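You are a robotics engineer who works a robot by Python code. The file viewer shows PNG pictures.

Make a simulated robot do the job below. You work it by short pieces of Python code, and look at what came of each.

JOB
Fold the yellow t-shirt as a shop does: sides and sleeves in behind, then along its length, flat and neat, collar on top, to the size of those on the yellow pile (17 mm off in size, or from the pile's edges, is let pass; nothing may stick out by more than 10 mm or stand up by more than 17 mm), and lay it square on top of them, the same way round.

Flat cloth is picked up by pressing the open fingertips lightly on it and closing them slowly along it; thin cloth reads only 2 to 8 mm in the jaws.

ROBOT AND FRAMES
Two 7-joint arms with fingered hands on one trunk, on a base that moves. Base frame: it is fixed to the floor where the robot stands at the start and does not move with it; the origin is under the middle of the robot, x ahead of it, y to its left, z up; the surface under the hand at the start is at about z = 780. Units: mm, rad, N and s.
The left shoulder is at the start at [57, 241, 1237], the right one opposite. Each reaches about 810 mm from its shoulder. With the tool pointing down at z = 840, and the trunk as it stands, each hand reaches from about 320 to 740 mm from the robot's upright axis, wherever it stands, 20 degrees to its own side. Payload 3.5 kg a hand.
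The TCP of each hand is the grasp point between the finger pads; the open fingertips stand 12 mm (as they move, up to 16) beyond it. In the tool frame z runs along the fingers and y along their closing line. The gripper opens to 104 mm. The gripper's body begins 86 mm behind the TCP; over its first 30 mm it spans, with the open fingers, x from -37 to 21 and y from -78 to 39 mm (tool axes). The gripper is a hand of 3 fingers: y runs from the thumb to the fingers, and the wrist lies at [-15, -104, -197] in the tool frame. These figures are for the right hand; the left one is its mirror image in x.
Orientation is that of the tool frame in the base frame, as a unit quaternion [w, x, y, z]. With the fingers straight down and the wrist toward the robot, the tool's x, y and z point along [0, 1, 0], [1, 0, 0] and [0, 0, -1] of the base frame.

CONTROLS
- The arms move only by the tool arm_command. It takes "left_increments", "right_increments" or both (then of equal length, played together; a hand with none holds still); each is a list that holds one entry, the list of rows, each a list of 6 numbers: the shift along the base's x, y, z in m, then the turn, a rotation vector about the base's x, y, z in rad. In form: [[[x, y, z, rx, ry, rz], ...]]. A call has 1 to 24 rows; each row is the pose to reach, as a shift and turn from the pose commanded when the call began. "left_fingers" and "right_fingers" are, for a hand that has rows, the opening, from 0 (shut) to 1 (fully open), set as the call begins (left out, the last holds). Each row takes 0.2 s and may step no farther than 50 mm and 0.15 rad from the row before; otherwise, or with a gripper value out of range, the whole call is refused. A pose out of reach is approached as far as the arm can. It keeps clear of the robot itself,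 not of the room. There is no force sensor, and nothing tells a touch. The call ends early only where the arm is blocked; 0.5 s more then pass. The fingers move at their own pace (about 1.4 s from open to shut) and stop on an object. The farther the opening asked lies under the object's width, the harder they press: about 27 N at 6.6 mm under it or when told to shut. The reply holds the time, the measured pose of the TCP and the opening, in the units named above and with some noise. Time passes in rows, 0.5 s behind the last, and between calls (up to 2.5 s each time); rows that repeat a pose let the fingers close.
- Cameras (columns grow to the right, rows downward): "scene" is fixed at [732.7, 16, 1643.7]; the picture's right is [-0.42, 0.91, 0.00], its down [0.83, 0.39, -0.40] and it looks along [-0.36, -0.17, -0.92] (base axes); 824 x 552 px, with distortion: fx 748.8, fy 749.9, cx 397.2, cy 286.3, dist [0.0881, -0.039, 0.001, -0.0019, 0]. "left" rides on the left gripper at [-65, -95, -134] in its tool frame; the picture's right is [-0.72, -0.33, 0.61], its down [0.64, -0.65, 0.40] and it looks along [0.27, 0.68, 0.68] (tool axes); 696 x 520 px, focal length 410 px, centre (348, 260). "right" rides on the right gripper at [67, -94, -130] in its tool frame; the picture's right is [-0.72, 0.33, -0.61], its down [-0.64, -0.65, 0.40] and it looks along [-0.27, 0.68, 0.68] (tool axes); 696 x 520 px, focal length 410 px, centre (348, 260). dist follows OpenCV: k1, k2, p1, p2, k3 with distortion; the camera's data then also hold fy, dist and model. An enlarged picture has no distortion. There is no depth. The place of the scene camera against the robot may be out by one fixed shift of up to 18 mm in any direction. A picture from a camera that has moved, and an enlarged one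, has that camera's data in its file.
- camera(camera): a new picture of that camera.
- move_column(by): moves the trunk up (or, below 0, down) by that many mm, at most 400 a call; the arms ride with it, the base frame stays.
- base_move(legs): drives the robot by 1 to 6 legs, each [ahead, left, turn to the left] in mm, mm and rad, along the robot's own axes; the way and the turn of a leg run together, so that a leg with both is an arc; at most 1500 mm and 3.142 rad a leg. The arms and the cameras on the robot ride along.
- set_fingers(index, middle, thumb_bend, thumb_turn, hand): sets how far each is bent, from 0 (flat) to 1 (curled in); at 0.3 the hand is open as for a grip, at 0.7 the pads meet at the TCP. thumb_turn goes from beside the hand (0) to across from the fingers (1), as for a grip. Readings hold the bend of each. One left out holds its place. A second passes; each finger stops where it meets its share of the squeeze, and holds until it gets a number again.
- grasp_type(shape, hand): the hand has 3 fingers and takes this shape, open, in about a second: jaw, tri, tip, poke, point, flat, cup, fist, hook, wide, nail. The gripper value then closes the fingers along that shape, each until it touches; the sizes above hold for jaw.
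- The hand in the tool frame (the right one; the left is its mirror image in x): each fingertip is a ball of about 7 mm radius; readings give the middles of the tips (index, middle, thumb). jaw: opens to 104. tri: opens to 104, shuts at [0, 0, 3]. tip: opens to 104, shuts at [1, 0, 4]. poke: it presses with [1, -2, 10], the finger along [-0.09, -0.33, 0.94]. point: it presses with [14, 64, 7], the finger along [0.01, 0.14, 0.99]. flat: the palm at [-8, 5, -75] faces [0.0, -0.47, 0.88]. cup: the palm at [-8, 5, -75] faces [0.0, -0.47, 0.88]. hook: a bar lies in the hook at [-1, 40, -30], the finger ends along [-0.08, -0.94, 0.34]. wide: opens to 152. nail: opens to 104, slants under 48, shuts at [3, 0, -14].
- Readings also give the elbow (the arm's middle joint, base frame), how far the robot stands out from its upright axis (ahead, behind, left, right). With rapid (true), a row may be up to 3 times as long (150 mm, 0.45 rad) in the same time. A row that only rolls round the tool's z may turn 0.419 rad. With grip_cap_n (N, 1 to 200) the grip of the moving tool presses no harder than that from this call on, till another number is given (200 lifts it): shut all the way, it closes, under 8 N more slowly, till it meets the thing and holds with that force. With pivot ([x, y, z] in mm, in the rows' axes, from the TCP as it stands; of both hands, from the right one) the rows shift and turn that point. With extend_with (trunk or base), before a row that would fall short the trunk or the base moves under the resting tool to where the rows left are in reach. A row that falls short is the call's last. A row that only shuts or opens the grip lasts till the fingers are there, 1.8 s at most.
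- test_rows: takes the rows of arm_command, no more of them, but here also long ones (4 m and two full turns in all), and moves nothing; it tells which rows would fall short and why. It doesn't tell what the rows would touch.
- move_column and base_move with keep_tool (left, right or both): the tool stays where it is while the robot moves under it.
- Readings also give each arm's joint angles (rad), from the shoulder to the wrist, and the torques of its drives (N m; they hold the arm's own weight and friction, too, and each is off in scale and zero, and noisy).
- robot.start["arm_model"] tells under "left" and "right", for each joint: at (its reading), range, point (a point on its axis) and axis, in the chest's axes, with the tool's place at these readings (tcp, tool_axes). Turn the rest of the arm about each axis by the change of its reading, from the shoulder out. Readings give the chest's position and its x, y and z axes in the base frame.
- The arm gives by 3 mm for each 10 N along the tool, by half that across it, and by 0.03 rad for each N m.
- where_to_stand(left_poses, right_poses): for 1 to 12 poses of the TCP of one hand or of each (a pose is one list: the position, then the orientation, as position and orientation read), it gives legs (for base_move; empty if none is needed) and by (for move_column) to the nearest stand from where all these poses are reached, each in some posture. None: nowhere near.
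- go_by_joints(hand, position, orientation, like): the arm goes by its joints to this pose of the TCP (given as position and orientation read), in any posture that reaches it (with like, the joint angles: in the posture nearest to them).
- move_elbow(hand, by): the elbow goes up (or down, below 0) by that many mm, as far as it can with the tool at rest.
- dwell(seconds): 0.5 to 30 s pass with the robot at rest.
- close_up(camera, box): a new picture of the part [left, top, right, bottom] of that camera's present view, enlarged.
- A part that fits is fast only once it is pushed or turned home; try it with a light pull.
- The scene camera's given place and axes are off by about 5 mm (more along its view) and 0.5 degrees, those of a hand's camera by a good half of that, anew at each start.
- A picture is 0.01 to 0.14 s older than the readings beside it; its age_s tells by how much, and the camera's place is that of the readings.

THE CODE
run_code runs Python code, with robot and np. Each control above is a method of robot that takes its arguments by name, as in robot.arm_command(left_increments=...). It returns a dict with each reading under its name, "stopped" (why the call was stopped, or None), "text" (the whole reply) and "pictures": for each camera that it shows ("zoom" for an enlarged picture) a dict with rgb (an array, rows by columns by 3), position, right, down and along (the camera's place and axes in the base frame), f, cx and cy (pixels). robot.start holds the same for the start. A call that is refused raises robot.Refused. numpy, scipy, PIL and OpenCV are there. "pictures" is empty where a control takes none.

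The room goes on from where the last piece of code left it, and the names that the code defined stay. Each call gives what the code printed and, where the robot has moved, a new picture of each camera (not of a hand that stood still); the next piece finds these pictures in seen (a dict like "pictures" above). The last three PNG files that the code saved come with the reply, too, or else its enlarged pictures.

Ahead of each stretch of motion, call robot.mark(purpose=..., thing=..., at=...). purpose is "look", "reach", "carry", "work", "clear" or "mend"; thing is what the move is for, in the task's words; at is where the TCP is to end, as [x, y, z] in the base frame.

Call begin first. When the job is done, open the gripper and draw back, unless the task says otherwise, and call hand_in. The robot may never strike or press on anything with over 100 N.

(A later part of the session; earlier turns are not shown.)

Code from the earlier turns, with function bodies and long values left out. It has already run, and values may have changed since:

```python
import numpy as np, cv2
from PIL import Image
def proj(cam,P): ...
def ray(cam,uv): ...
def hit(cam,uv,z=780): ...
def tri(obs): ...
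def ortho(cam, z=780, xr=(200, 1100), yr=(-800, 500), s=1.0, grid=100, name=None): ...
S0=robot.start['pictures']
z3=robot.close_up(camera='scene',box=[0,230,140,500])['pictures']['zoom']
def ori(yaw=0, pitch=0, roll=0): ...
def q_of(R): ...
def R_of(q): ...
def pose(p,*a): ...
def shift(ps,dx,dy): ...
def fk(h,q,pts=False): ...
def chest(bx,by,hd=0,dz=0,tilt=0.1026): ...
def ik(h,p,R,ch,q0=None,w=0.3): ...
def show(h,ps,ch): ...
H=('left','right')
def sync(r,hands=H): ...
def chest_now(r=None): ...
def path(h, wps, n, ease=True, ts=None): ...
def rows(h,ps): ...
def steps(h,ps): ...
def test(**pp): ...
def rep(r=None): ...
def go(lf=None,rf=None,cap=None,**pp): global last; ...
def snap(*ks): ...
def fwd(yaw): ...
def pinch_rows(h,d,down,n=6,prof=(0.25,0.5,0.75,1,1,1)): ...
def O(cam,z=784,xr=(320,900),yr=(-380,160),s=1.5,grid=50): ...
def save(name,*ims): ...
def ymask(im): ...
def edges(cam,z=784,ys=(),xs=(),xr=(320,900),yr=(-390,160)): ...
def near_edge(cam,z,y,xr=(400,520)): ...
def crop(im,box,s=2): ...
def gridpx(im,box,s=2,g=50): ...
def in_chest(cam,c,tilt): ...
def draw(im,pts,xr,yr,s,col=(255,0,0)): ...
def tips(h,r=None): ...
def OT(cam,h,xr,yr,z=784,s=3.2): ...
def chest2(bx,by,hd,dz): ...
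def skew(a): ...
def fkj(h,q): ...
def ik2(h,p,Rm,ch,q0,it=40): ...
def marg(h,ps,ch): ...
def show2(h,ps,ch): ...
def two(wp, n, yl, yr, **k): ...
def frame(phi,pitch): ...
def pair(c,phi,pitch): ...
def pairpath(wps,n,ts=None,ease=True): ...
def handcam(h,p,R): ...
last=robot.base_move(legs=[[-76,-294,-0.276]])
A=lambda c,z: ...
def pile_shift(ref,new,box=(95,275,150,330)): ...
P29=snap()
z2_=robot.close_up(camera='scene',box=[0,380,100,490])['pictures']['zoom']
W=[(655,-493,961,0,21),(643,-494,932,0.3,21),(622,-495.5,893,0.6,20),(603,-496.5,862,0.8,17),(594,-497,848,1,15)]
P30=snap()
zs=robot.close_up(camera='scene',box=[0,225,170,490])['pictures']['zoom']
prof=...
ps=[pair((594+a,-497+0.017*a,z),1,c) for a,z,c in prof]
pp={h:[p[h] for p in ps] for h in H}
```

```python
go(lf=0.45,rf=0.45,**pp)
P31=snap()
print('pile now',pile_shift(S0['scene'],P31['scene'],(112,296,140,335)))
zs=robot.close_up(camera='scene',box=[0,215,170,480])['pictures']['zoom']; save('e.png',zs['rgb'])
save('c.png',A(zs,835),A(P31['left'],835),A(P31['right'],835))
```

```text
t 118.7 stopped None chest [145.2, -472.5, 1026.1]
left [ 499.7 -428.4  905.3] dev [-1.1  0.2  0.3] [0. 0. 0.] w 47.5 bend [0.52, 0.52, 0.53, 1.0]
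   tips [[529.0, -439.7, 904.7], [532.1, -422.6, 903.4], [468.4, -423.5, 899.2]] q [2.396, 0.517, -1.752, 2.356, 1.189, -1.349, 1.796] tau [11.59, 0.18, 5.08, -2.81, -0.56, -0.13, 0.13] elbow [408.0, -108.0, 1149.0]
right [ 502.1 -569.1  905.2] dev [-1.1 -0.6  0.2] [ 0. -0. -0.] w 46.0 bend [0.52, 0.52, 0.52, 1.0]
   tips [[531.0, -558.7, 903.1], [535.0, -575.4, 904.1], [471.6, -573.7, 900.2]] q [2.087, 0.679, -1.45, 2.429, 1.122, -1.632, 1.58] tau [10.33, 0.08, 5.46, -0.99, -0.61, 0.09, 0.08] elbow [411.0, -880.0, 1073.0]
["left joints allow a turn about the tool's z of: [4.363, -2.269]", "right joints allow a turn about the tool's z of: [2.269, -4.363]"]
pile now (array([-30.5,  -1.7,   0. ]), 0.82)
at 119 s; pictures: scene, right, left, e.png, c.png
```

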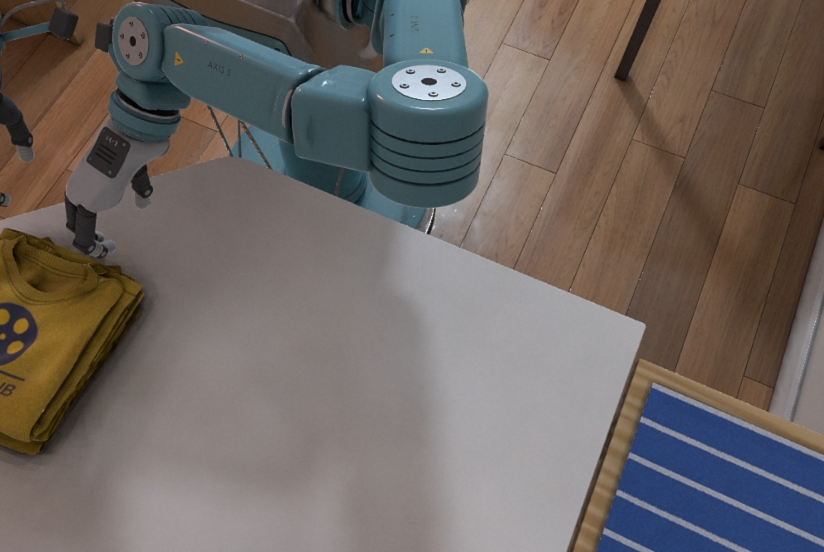

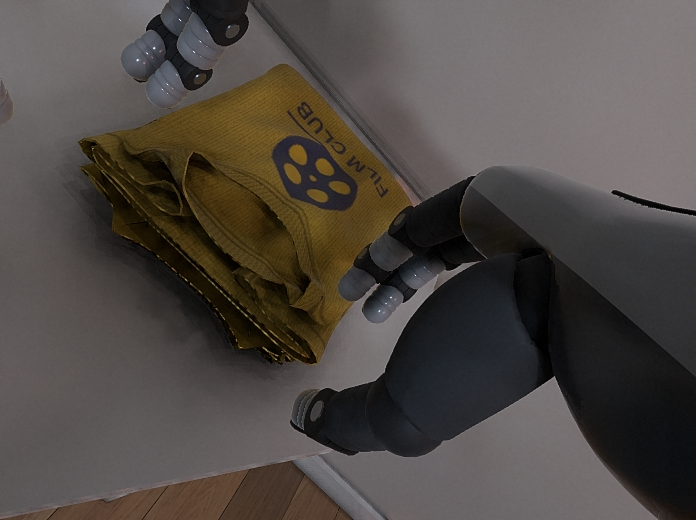

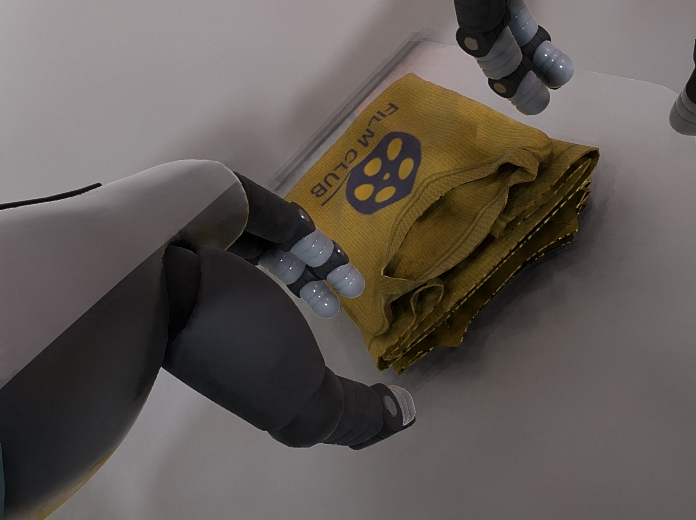

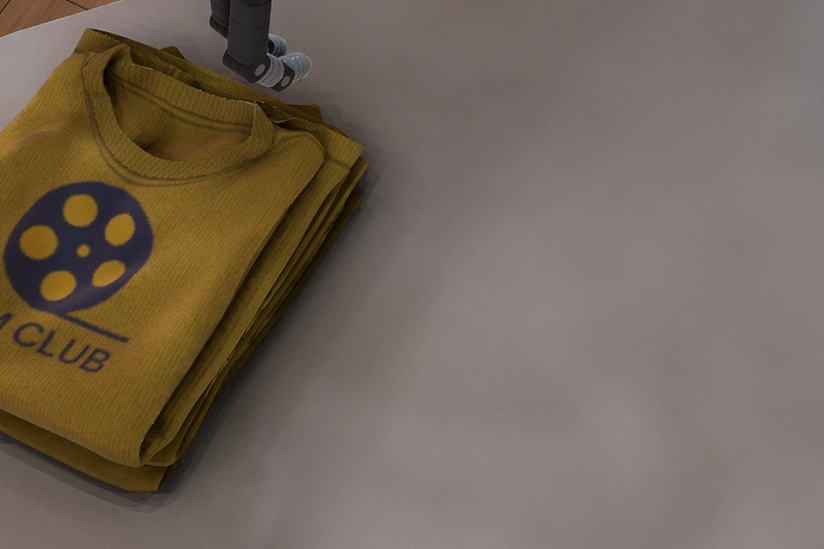

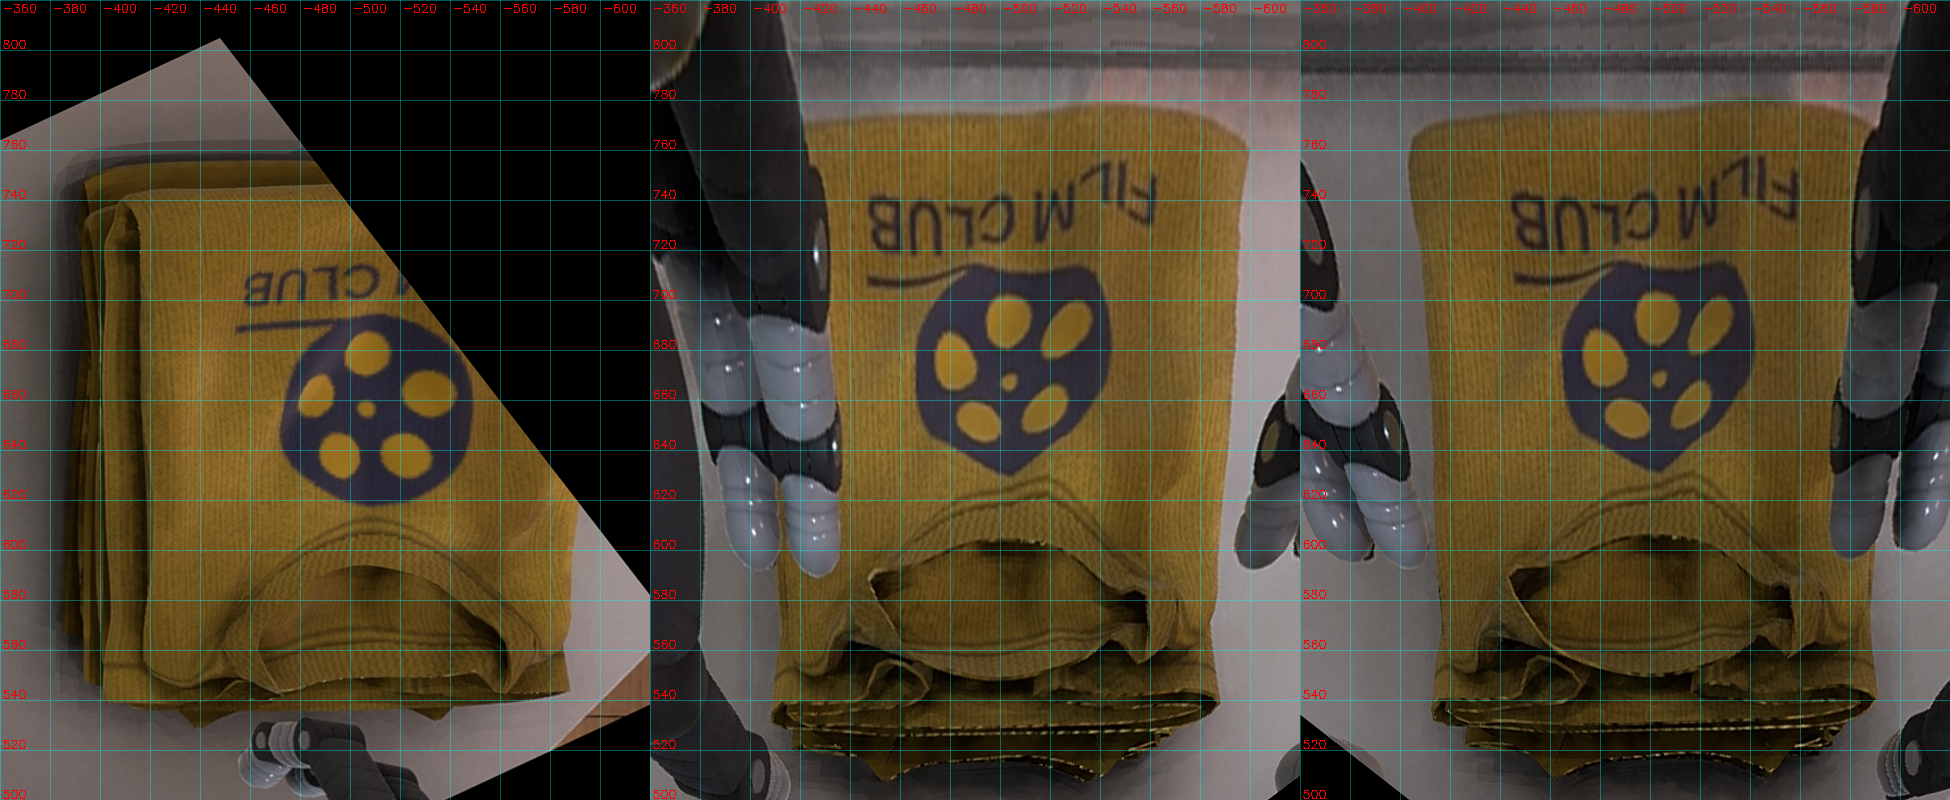

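```python
zl=robot.close_up(camera='left',box=[280,60,620,390])['pictures']['zoom']
zr=robot.close_up(camera='right',box=[70,50,420,380])['pictures']['zoom']
save('b.png',zl['rgb'],zr['rgb'])
def sweep(cams,xr=(505,775),yr=(-610,-390),zr_=(805,885),s=2,win=13):
    zs_=np.arange(zr_[0],zr_[1],1.); sc=[]
    for z in zs_:
        G=[]
        for c in cams:
            g=cv2.cvtColor(ortho(c,z=z,xr=xr,yr=yr,s=s,grid=0),cv2.COLOR_RGB2GRAY).astype(np.float32)
            ok=g>3; g=np.log(cv2.GaussianBlur(g,(0,0),0.8)+8); g=g-cv2.GaussianBlur(g,(0,0),5); G.append((np.clip(g,-.12,.12),ok))
        tot=0;n=0
        for i in range(len(G)):
            for j in range(i+1,len(G)):
                a,b=G[i][0],G[j][0]; f=lambda v: cv2.GaussianBlur(v,(0,0),win/2)
                w=(G[i][1]&G[j][1]).astype(np.float32)
                tot=tot+w*f(a*b)/np.sqrt(f(a*a)*f(b*b)+1e-9); n=n+w
        sc.append(tot/np.maximum(n,1))
    sc=np.array(sc); return zs_[sc.argmax(0)],sc.max(0)
def table(Z,C,xr=(505,775),yr=(-610,-390),s=2,xs=range(745,515,-12),ys=range(-410,-591,-15),thr=0.3):
    print('     '+' '.join('%5d'%y for y in ys))
    for x in xs:
        print('%4d '%x+' '.join(('%5d'%Z[int((xr[1]-x)*s),int((yr[1]-y)*s)] if C[int((xr[1]-x)*s),int((yr[1]-y)*s)]>thr else '    .') for y in ys))
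Z,C=sweep([zl,zr]); table(Z,C)
Z2,C2=sweep([zl,zr,zs]); table(Z2,C2,thr=0.25)
```

```text
-410  -425  -440  -455  -470  -485  -500  -515  -530  -545  -560  -575  -590
 745   835   870   852   836   853   853   817   853   873   873   872   862     .
 733   840   874   857   858   858   859   858   858   878   878   877   805     .
 721   863   878   862   863   839   839   842   842   844   883   845   806   841
 709   866   881   865   869   870   870   870   831   846   871   884   805   866
 697   859     .   808   837   875   828   875   836   875   877   831   879     .
 685   865   872   837   845   842   831   841   839   843   843   811   884     .
 673   870   858     .   853   840   835   825   858   847   843   812   872     .
 661     .   865   837   839   834   821   831   864   850   843   843   874     .
 649     .     .   805   860   834   827   836   843   847   848   852   826   844
 637     .     .   863   835   835   834   840   847   848   845   818   862   874
 625   856   846   825   835   843   839   847   847   832   845   831   829   866
 613   874   865     .   835     .   846   824   824   822   826   820   869   825
 601   821     .     .   844   843   848   854   831   826   823   824   877   825
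 589   821   864   806   805   846   851   857   824   830   858   832   868   827
 577   822   879   820   844   851   805   866   854     .     .   840   839   830
 565   811   884   843   846   821   821   874   840     .   838   842   814   815
 553   824   826   826   831   828   816   849   840   843   839   844   831   869
 541   883   837   838   837   834   830   857   850   852   844   853     .   828
 529   884   852   849   809   813   846   846   868   825   877   809   840   835
 517   884   869   862   815   827   860   861   856   842   873   857   835   882
      -410  -425  -440  -455  -470  -485  -500  -515  -530  -545  -560  -575  -590
 745     .     .   848   852   864   853   818   853   873   873   872   862   821
 733   840   874   856   858   844   859   858   858   878   878   877   805   806
 721     .     .   831   862   866   865   864   842   844   883   845   806   841
 709     .   881   841   870   869   870   870   868   846   871   884   805   866
 697   859   840   808   876   876   875   836   862   875   877   831   879   840
 685   861     .   805   846   846   848   844   840   882   843   811   884     .
 673   862     .   805   844   847   846   842   847   853   843   832   872   835
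 661   833     .   828   837   845   841   842   868   852   848   843   874   839
 649   880     .   845   847   841   830   824   846   851   849   852   826   844
 637   851     .   815   836   881   858   843   849   852   852   863   862   874
 625   848     .     .   843   884   847   845   849   851   844   854     .   866
 613   871     .     .   843   844   845   844   827   826   841   817   869   872
 601   820     .     .   843   845   845   844   847   830   822   844   869   868
 589   820     .   843     .   845   853   844   843     .   841   832   845     .
 577   821   878     .   840   853   860   831     .   842   847   818   846   876
 565   828     .   844   854   821   820   876   839     .   843   843   814     .
 553   826   842   826   849     .   838   835   837   841   847   846   827     .
 541   834   836   835   840   854   836   832   850   809   849   847   842   829
 529   884   851   848   822   805   852   867     .   817   878   859   841   815
 517     .     .   879     .   827   863   868   880   875   873   857   831   805
at 119 s; pictures: b.png
```

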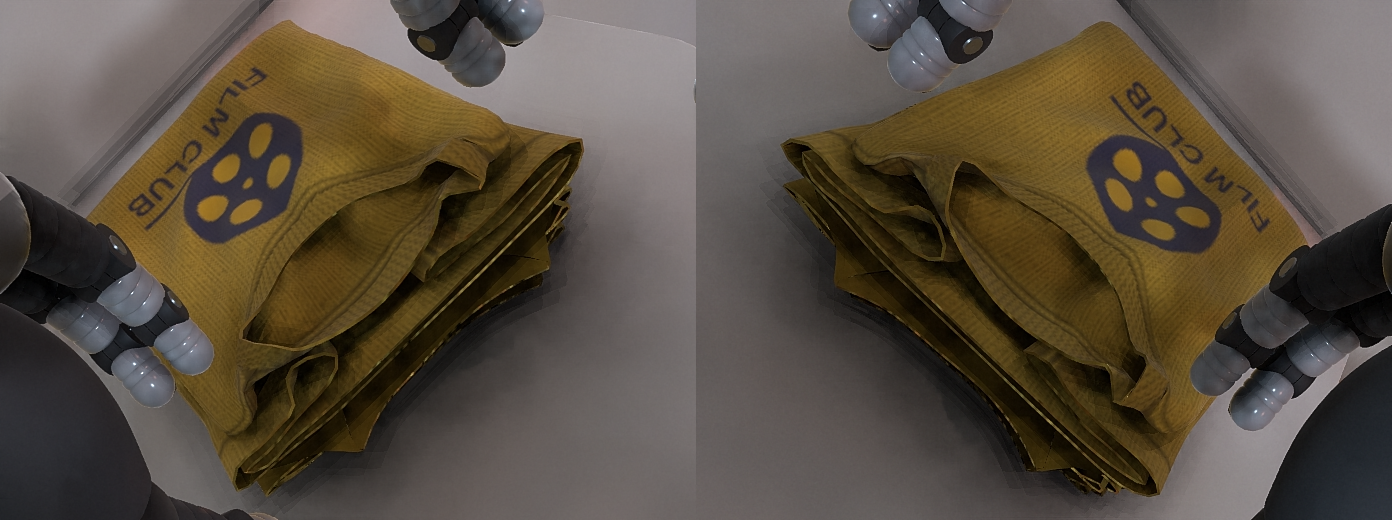

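```python
zs2=robot.close_up(camera='scene',box=[0,215,160,320])['pictures']['zoom']
zl2=robot.close_up(camera='left',box=[360,120,610,380])['pictures']['zoom']
zr2=robot.close_up(camera='right',box=[70,120,340,380])['pictures']['zoom']
def ticks(c):
    im=c['rgb'].copy(); im=np.clip(im.astype(np.float32)*1.35,0,255).astype(np.uint8)
    for u in range(0,im.shape[1],100): cv2.line(im,(u,0),(u,8),(0,255,255),1); cv2.putText(im,str(u),(u+2,20),0,0.4,(0,255,255),1)
    for v in range(0,im.shape[0],100): cv2.line(im,(0,v),(8,v),(0,255,255),1); cv2.putText(im,str(v),(10,v+4),0,0.4,(0,255,255),1)
    return im
save('a.png',ticks(zs2)); save('b.png',ticks(zl2)); save('c.png',ticks(zr2))
print('logo',tri([(zs,(83,251)),(zl,(248,183)),(zr,(456,203))]))
```

```text
logo (array([ 658.04, -503.4 ,  841.32]), [array([-2.7, -0.1]), array([ 1.1, -1.5]), array([-4. , -1.4])])
at 119 s; pictures: a.png, b.png, c.png
```

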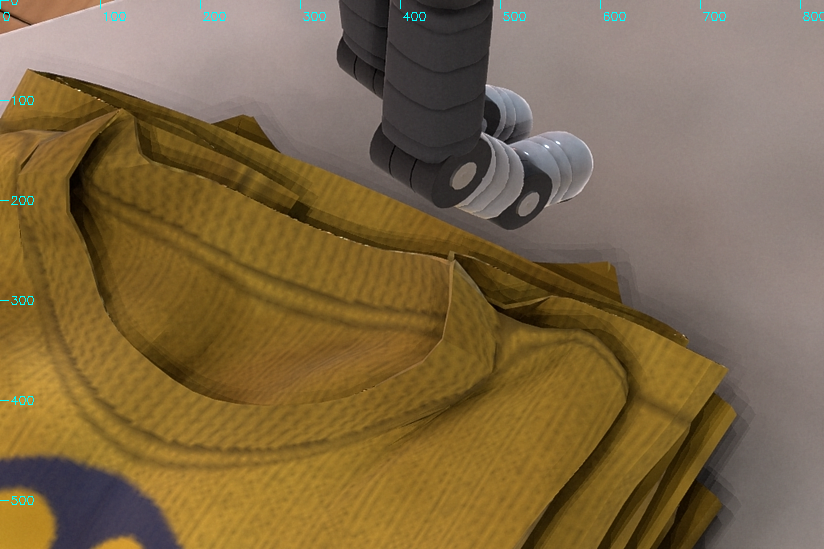

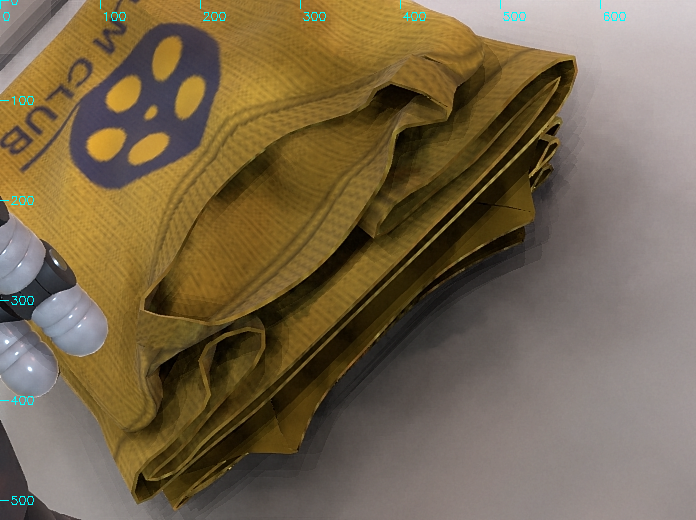

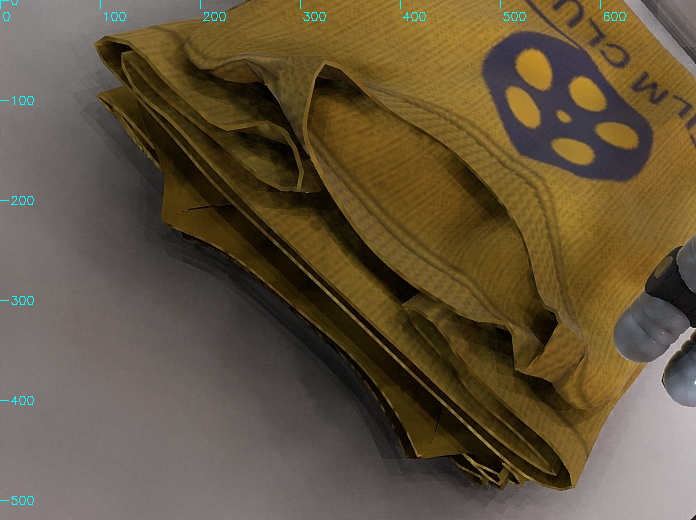

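```python
F={'hem L corner':((725,367),(137,503),(97,45)),
   'hem R corner':((28,70),(575,58),(573,487)),
   'collar L tip':((452,253),(222,323),(305,140)),
   'collar L front corner':((440,345),(143,310),(322,65)),
   'collar R tip':((118,112),(447,120),(522,372)),
   'collar R front corner':((68,180),(377,92),(558,312)),
   'shoulder L':((612,352),(132,432),(186,42)),
   'pile tip L':((610,263),(297,453),(163,221)),
   'pile tip R':((250,117),(533,218),(412,457)),
   'neck front mid':((262,404),(262,155),(465,160))}
for k,(a,b,c) in F.items():
    P,e=tri([(zs2,a),(zl2,b),(zr2,c)]); P2_,e2=tri([(zl2,b),(zr2,c)]); print(k,np.round(P,1),np.round(e).tolist(),'| hands only',np.round(P2_,1))
```

```text
hem L corner [ 538.1 -407.   825.5] [[-4.0, 2.0], [2.0, -4.0], [-10.0, -4.0]] | hands only [ 549.2 -401.4  811.1]
hem R corner [ 542.9 -591.4  830.1] [[-2.0, 0.0], [-0.0, -4.0], [-5.0, 1.0]] | hands only [ 548.2 -594.8  823.5]
collar L tip [ 545.9 -464.6  849.8] [[-6.0, 1.0], [1.0, -3.0], [-8.0, -1.0]] | hands only [ 553.1 -463.9  842.3]
collar L front corner [ 566.5 -450.4  855.4] [[-2.0, 1.0], [2.0, -2.0], [-4.0, -3.0]] | hands only [ 574.7 -448.7  847.7]
collar R tip [ 546.8 -552.9  846. ] [[4.0, 3.0], [2.0, -10.0], [-6.0, -0.0]] | hands only [ 558.4 -556.7  832.3]
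collar R front corner [ 567.2 -548.1  853.3] [[2.0, 2.0], [2.0, -9.0], [-7.0, -1.0]] | hands only [ 581.8 -552.2  838.8]
shoulder L [ 548.5 -422.8  840.6] [[2.0, 2.0], [2.0, -8.0], [-8.0, -3.0]] | hands only [ 560.5 -417.4  826.3]
pile tip L [ 523.  -453.3  810. ] [[-3.0, 2.0], [1.0, -5.0], [-8.0, -1.0]] | hands only [ 529.7 -451.6  799.6]
pile tip R [ 526.  -551.2  809.4] [[0.0, 0.0], [1.0, -1.0], [-1.0, -0.0]] | hands only [ 527.7 -551.8  806.8]
neck front mid [ 592.3 -499.2  841.6] [[-53.0, -21.0], [-28.0, 31.0], [-2.0, 18.0]] | hands only [ 542.1 -501.5  890.9]
at 119 s; pictures: none, as the robot has not moved
```

```python
def at_f(h,pf,R):
    t=np.array(last[h+'_fingertips'])[:2].mean(0); return (np.array(pf,float)-R.apply(t),R)
robot.mark(purpose='work',thing='collar of the yellow t-shirt, stroked flat',at=[505,-561,842])
RL=ori(-20,-3,0); RR=ori(20,-3,0)
line=[(591,849),(584,847),(575,844.5),(566,842),(557,839.5),(549,837.5),(541,836.5),(534,837),(531,846),(532,866),(536,886),(540,896)]
pl=path('left',[at_f('left',(578,-446,888),ori(-18,0,-1)),at_f('left',(593,-449,862),RL)],5,ease=False)+[at_f('left',(x-1,-450+(591-x)*0.03,z),RL) for x,z in line]
pr=path('right',[at_f('right',(580,-553,888),ori(18,0,0)),at_f('right',(595,-549,862),RR)],5,ease=False)+[at_f('right',(x+1,-549-(591-x)*0.05,z),RR) for x,z in line]
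test(left=pl,right=pr)
```

```text
left max step [20.4   0.06]
right max step [20.4   0.06]
every row is in reach
left fingertips at the last pose, as now bent (base frame): [[536.0, -456.0, 896.0], [541.0, -440.0, 896.0], [479.0, -429.0, 901.0]]
right fingertips at the last pose, as now bent (base frame): [[537.0, -543.0, 897.0], [543.0, -559.0, 897.0], [481.0, -570.0, 901.0]]
at 119 s; pictures: scene
```

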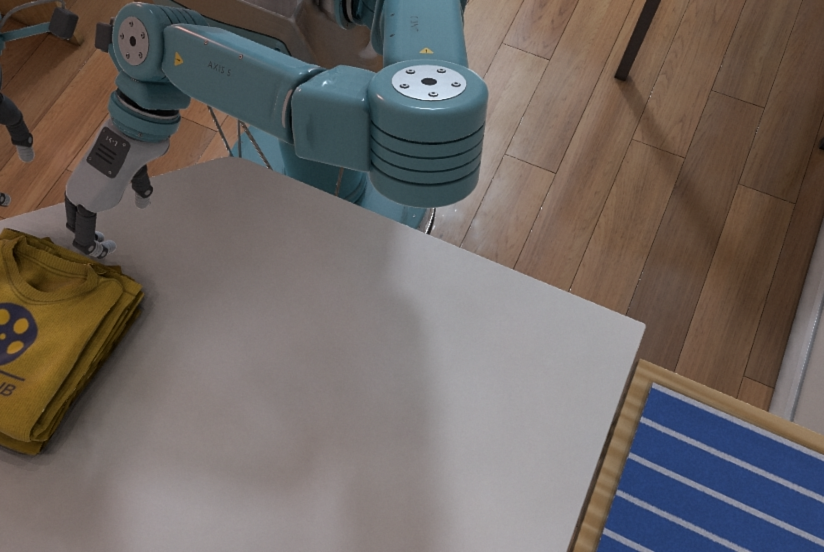

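```python
go(left=pl,right=pr)
P32=snap()
zsB=robot.close_up(camera='scene',box=[0,215,170,480])['pictures']['zoom']
zs2=robot.close_up(camera='scene',box=[0,215,160,320])['pictures']['zoom']
save('a.png',ticks(zs2))
save('c.png',A(zsB,835),A(P32['left'],835),A(P32['right'],835))
```

```text
t 122.5 stopped None chest [145.5, -472.4, 1024.8]
left [ 507.9 -440.4  901.9] dev [-1.6 -0.   0.6] [-0. -0. -0.] w 47.3 bend [0.52, 0.52, 0.53, 1.0]
   tips [[534.3, -456.7, 896.8], [540.0, -440.2, 896.6], [477.7, -429.3, 900.1]] q [2.37, 0.485, -1.731, 2.19, 1.358, -1.262, 1.436] tau [11.96, -0.38, 5.33, -2.83, -0.52, -0.04, 0.2] elbow [416.0, -117.0, 1143.0]
right [ 510.7 -559.9  903.2] dev [-0.9 -0.4  1.3] [-0. -0.  0.] w 46.2 bend [0.52, 0.52, 0.52, 1.0]
   tips [[537.4, -543.7, 897.0], [543.8, -559.7, 897.7], [481.3, -570.6, 902.5]] q [2.08, 0.689, -1.429, 2.272, 1.286, -1.485, 1.251] tau [11.17, -0.51, 5.91, -1.14, -0.49, 0.19, 0.09] elbow [410.0, -883.0, 1069.0]
["left joints allow a turn about the tool's z of: [3.84, -1.396]", "right joints allow a turn about the tool's z of: [1.396, -3.84]"]
at 123 s; pictures: scene, right, left, a.png, c.png
```

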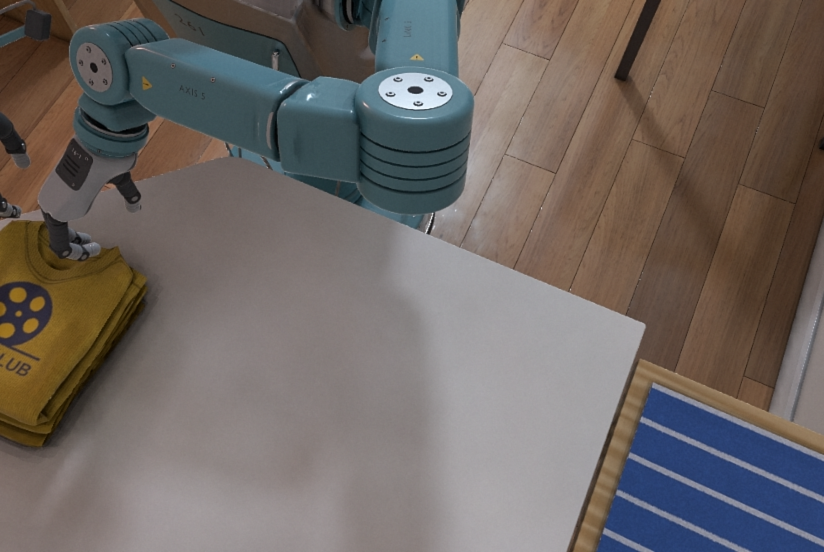

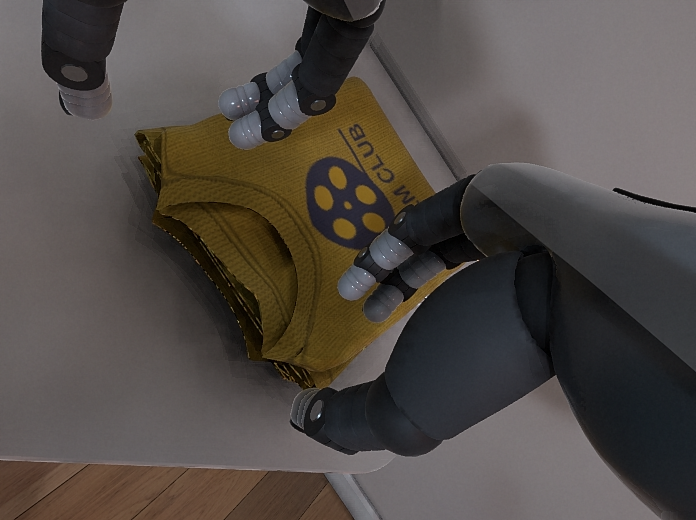

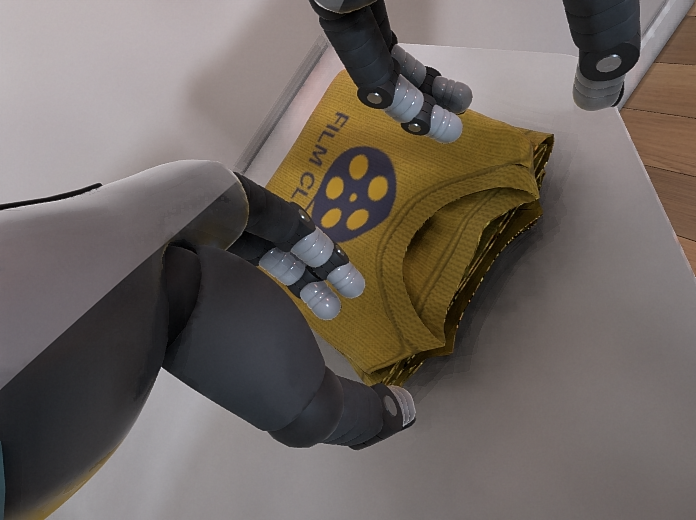

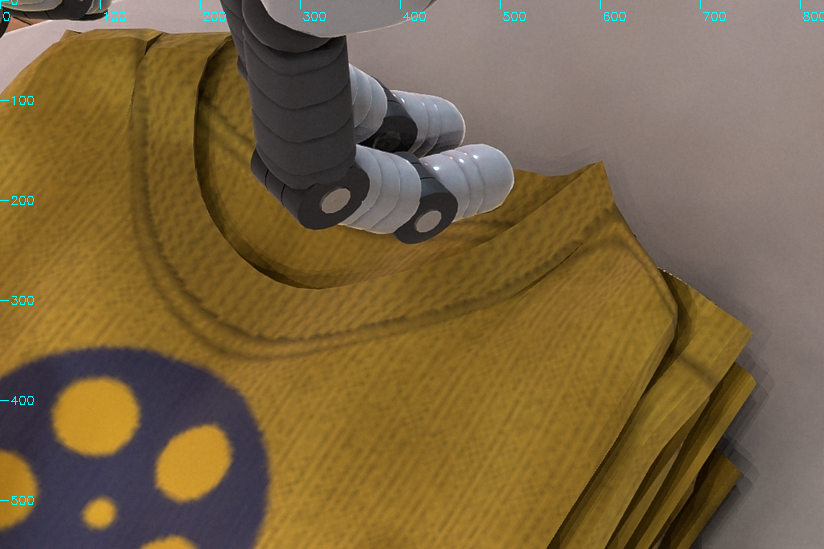

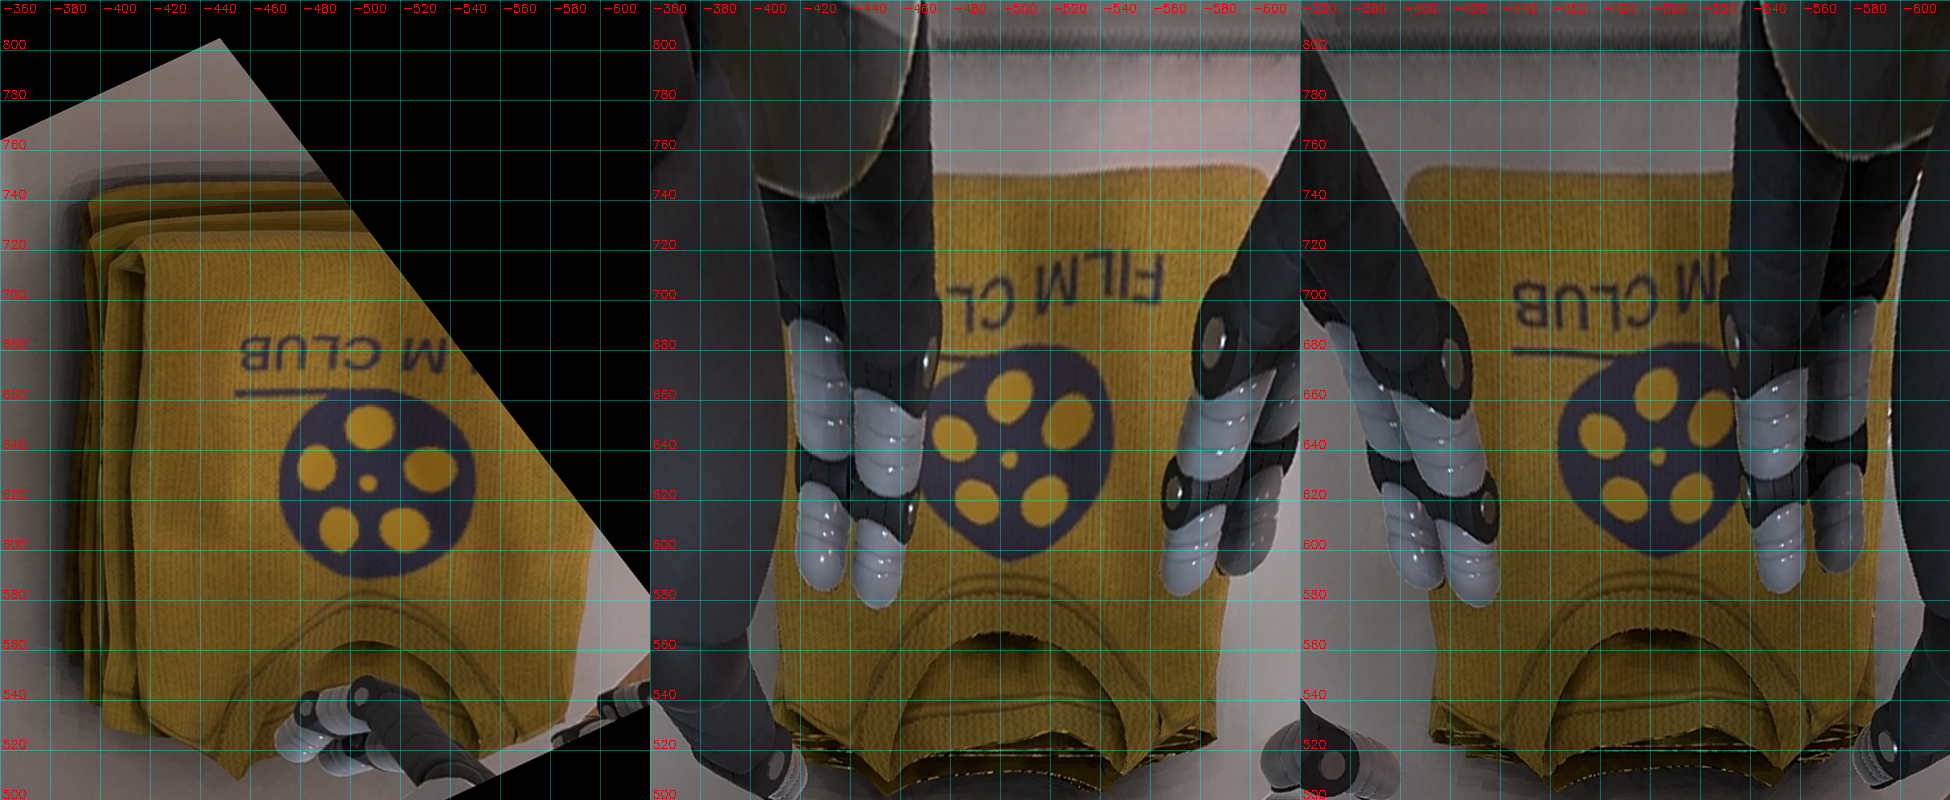

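```python
zA=robot.close_up(camera='scene',box=[0,260,165,370])['pictures']['zoom']
zB=robot.close_up(camera='scene',box=[0,365,140,470])['pictures']['zoom']
def bright(im,g=1.6): return np.clip(im.astype(np.float32)*g,0,255).astype(np.uint8)
B=lambda c,xr,z=805: bright(ortho(c,z=z,xr=xr,yr=(-500,-380),s=5,grid=10))
Image.fromarray(np.vstack([np.hstack([B(z3,(700,800)),B(zB,(670,770))]),np.hstack([B(z3,(530,630)),B(zA,(500,600))])])).save('a.png')
zl2=robot.close_up(camera='left',box=[330,110,590,400])['pictures']['zoom']
zr2=robot.close_up(camera='right',box=[110,110,360,400])['pictures']['zoom']
save('b.png',ticks(zl2),ticks(zr2))
```

```text
at 123 s; pictures: a.png, b.png
```

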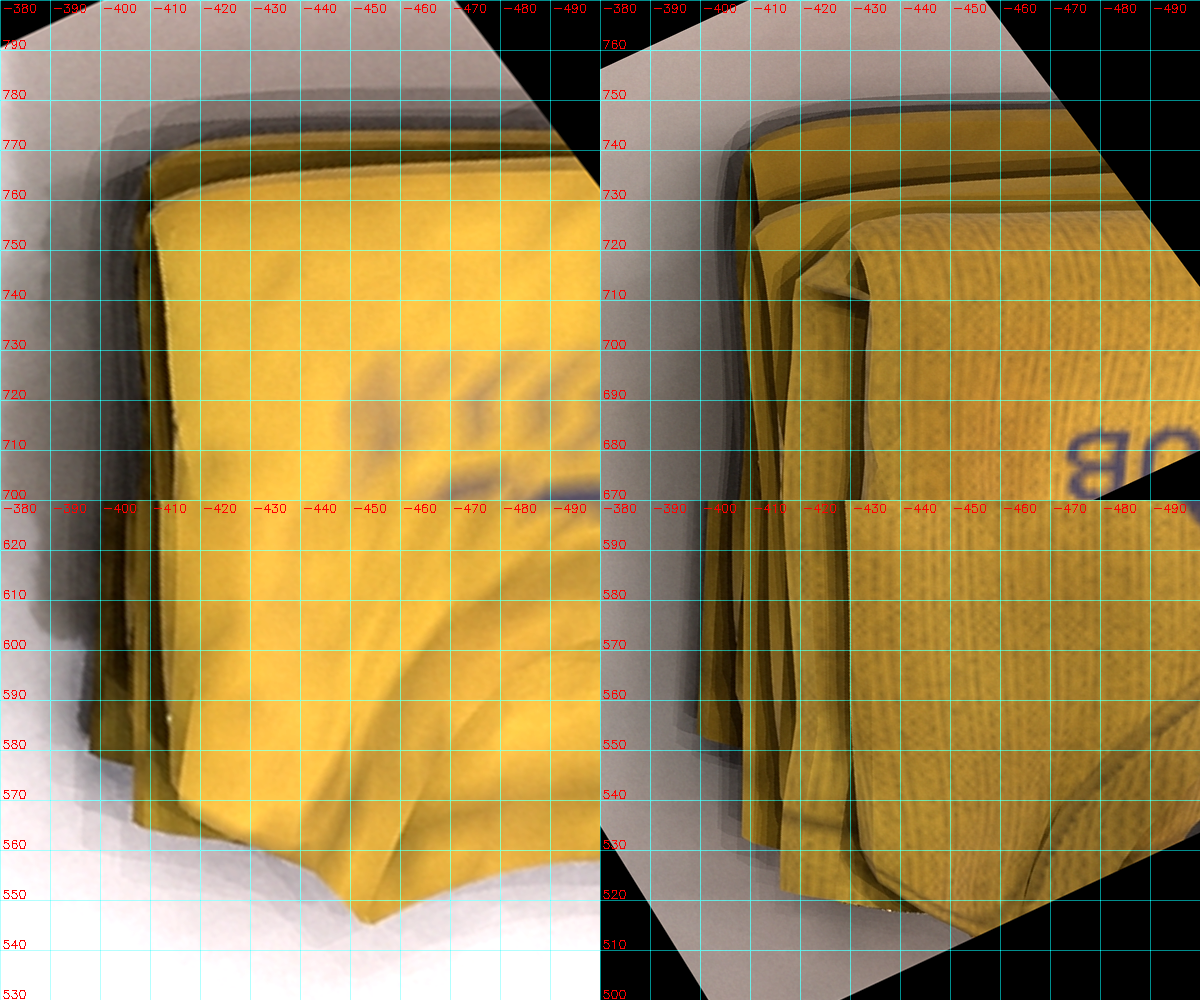

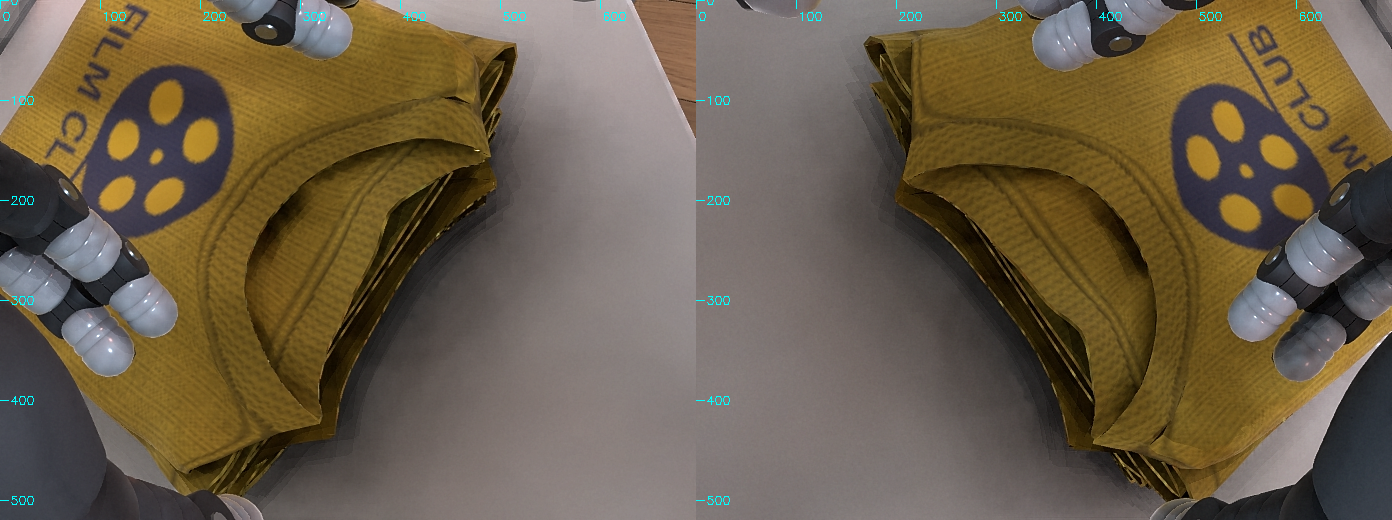

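```python
print('my collar tips',tri([(zs2,(602,162)),(zl2,(319,423)),(zr2,(207,181))])[0],tri([(zl2,(490,157)),(zr2,(396,441)),(zs2,(236,32))])[0])
print('my hem corners',tri([(zs2,(752,333)),(zr2,(168,42))])[0],tri([(zs2,(67,31)),(zl2,(516,45))])[0])
print('pile tips',tri([(zl2,(335,435)),(zr2,(200,202))])[0],tri([(zl2,(495,186)),(zr2,(373,446))])[0])
TH={'left':np.array([-0.3,-58.9,1.8]),'right':np.array([-0.2,-58.8,1.8])}
def at_t(h,pt,R): return (np.array(pt,float)-R.apply(TH[h]),R)
RL=ori(-12,28,0); RR=ori(12,28,0)
pl=path('left',[at_t('left',(478,-427,850),ori(-15,18,0)),at_t('left',(490,-427,815),RL),at_t('left',(501,-427,806),RL)],9)
pr=path('right',[at_t('right',(480,-573,850),ori(15,18,0)),at_t('right',(492,-573,815),RR),at_t('right',(503,-573,806),RR)],9)
test(left=pl,right=pr)
for h,p in (('left',pl[-1]),('right',pr[-1])):
    q,m,P=ik2(h,p[0],p[1].as_matrix(),chest_now(),last[h+'_joint angles']); print(h,m,q,np.round(P[3]),np.round(P[5]),handcam(h,*p)['position'])
```

```text
my collar tips [ 508.5  -455.63  833.72] [ 514.05 -552.39  830.03]
my hem corners [ 528.38 -406.59  825.  ] [ 529.46 -591.34  826.16]
pile tips [ 519.34 -451.71  799.67] [ 520.19 -552.49  803.16]
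left max step [12.34  0.09]
right max step [12.32  0.09]
right hand would fall short: row 6, 7, 8 (row 6: joint 4 at its end (1 is at the shoulder); short by 5.0 mm and 0.035 rad; another posture of the arm reaches the last pose; with extend_with the robot looks for a place from which the rows are in reach)
left fingertips at the last pose, as now bent (base frame): [[578.0, -449.0, 847.0], [580.0, -432.0, 846.0], [524.0, -431.0, 818.0]]
right fingertips at the last pose, as now bent (base frame): [[579.0, -550.0, 847.0], [583.0, -567.0, 847.0], [527.0, -567.0, 819.0]]
left 0.11464138967262905 [ 1.98  0.45 -1.9   2.4   0.31 -1.62  1.87] [ 448. -125. 1035.] [ 374. -384.  961.] [ 393.22 -470.03  908.85]
right 0.01867981036368116 [ 1.78  0.73 -1.73  2.49  0.2  -1.54  1.64] [ 406. -892.  987.] [ 375. -615.  960.] [ 398.13 -526.9   906.25]
at 123 s; pictures: scene
```

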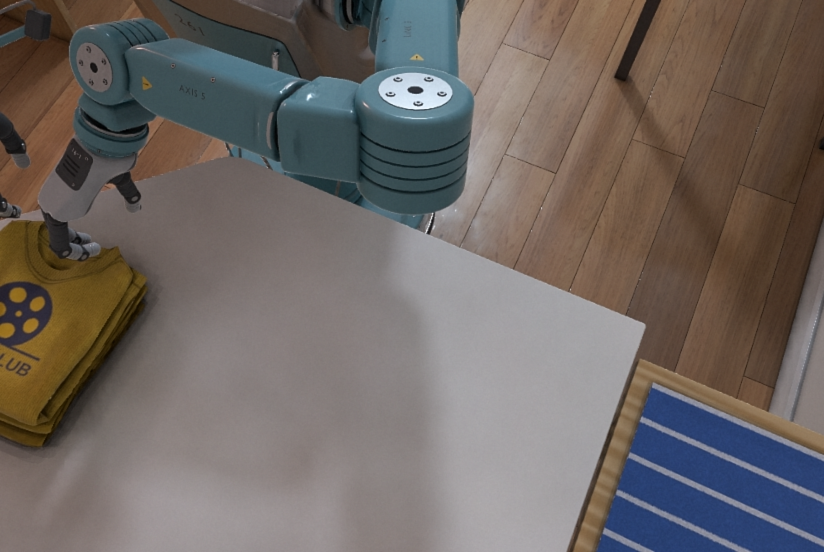

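```python
RL=ori(-13,26,0); RR=ori(9,26,0)
pl=path('left',[at_t('left',(488,-427,852),ori(-16,12,0)),at_t('left',(499,-426,820),ori(-14,22,0)),at_t('left',(503,-426,806),RL)],9)
pr=path('right',[at_t('right',(492,-573,852),ori(14,12,0)),at_t('right',(502,-574,820),ori(10,22,0)),at_t('right',(505,-574,806),RR)],9)
test(left=pl,right=pr)
for a,b in zip(pl,pr): print(np.round(a[0]+a[1].apply([0,59,4])),np.round(handcam('left',*a)['position']-handcam('right',*b)['position']))
```

```text
left max step [12.15  0.08]
right max step [12.58  0.08]
every row is in reach
left fingertips at the last pose, as now bent (base frame): [[581.0, -450.0, 844.0], [584.0, -433.0, 844.0], [526.0, -431.0, 817.0]]
right fingertips at the last pose, as now bent (base frame): [[584.0, -555.0, 844.0], [586.0, -572.0, 844.0], [529.0, -570.0, 818.0]]
[ 571. -461.  892.] [-4. 55.  3.]
[ 579. -461.  888.] [-5. 54.  4.]
[ 588. -460.  883.] [-6. 54.  4.]
[ 596. -459.  878.] [-7. 53.  4.]
[ 601. -458.  872.] [-8. 51.  3.]
[ 604. -456.  868.] [-9. 53.  3.]
[ 606. -453.  863.] [-9. 54.  2.]
[ 607. -451.  859.] [-9. 54.  2.]
[ 607. -450.  856.] [-8. 54.  3.]
at 123 s; pictures: scene
```

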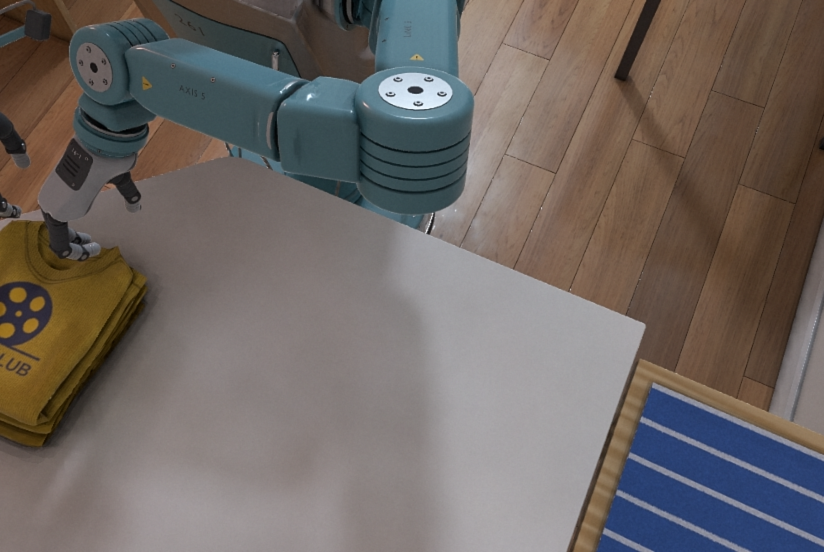

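```python
robot.mark(purpose='mend',thing='yellow pile, pushed back to its place',at=[612,-566,830])
ex=np.array([1.,0,0])
pl2=pl+[(pl[-1][0]+ex*a,RL) for a in (5,11,17,22,25)]; pr2=pr+[(pr[-1][0]+ex*a,RR) for a in (5,11,17,22,25)]
go(left=pl2,right=pr2,lf=1.0,rf=1.0)
def look():
    global zA,zB,PP
    PP=snap()
    zA=robot.close_up(camera='scene',box=[0,250,175,380])['pictures']['zoom']
    zB=robot.close_up(camera='scene',box=[0,375,150,490])['pictures']['zoom']
    B=lambda c,xr: bright(ortho(c,z=805,xr=xr,yr=(-500,-380),s=5,grid=10))
    Image.fromarray(np.vstack([np.hstack([B(z3,(700,800)),B(zB,(700,800))]),np.hstack([B(z3,(510,610)),B(zA,(510,610))])])).save('a.png')
look()
```

```text
t 125.6 stopped None chest [145.4, -472.5, 1025.1]
left [ 578.2 -437.8  833.9] dev [-0.7 -0.4  0.5] [ 0.01  0.   -0.  ] w 95.7 bend [0.3, 0.3, 0.35, 0.97]
   tips [[629.6, -456.3, 856.9], [634.2, -439.5, 855.5], [525.6, -425.6, 808.0]] q [2.147, 0.433, -2.026, 2.302, 0.393, -1.414, 1.948] tau [12.17, 0.34, 5.06, -0.9, -0.84, -0.33, 0.17] elbow [443.0, -129.0, 1078.0]
right [ 580.7 -566.   833.6] dev [-0.7 -0.3  0.2] [ 0.01  0.   -0.  ] w 96.6 bend [0.33, 0.3, 0.35, 0.98]
   tips [[629.3, -552.2, 853.1], [636.2, -568.9, 855.9], [527.8, -573.8, 806.3]] q [1.81, 0.707, -1.71, 2.388, 0.286, -1.501, 1.637] tau [10.92, -0.05, 6.03, 0.94, -0.87, 0.07, 0.11] elbow [411.0, -887.0, 995.0]
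["left joints allow a turn about the tool's z of: [6.283, -1.396]", "right joints allow a turn about the tool's z of: [1.222, -1.222]"]
at 126 s; pictures: scene, right, left, a.png
```

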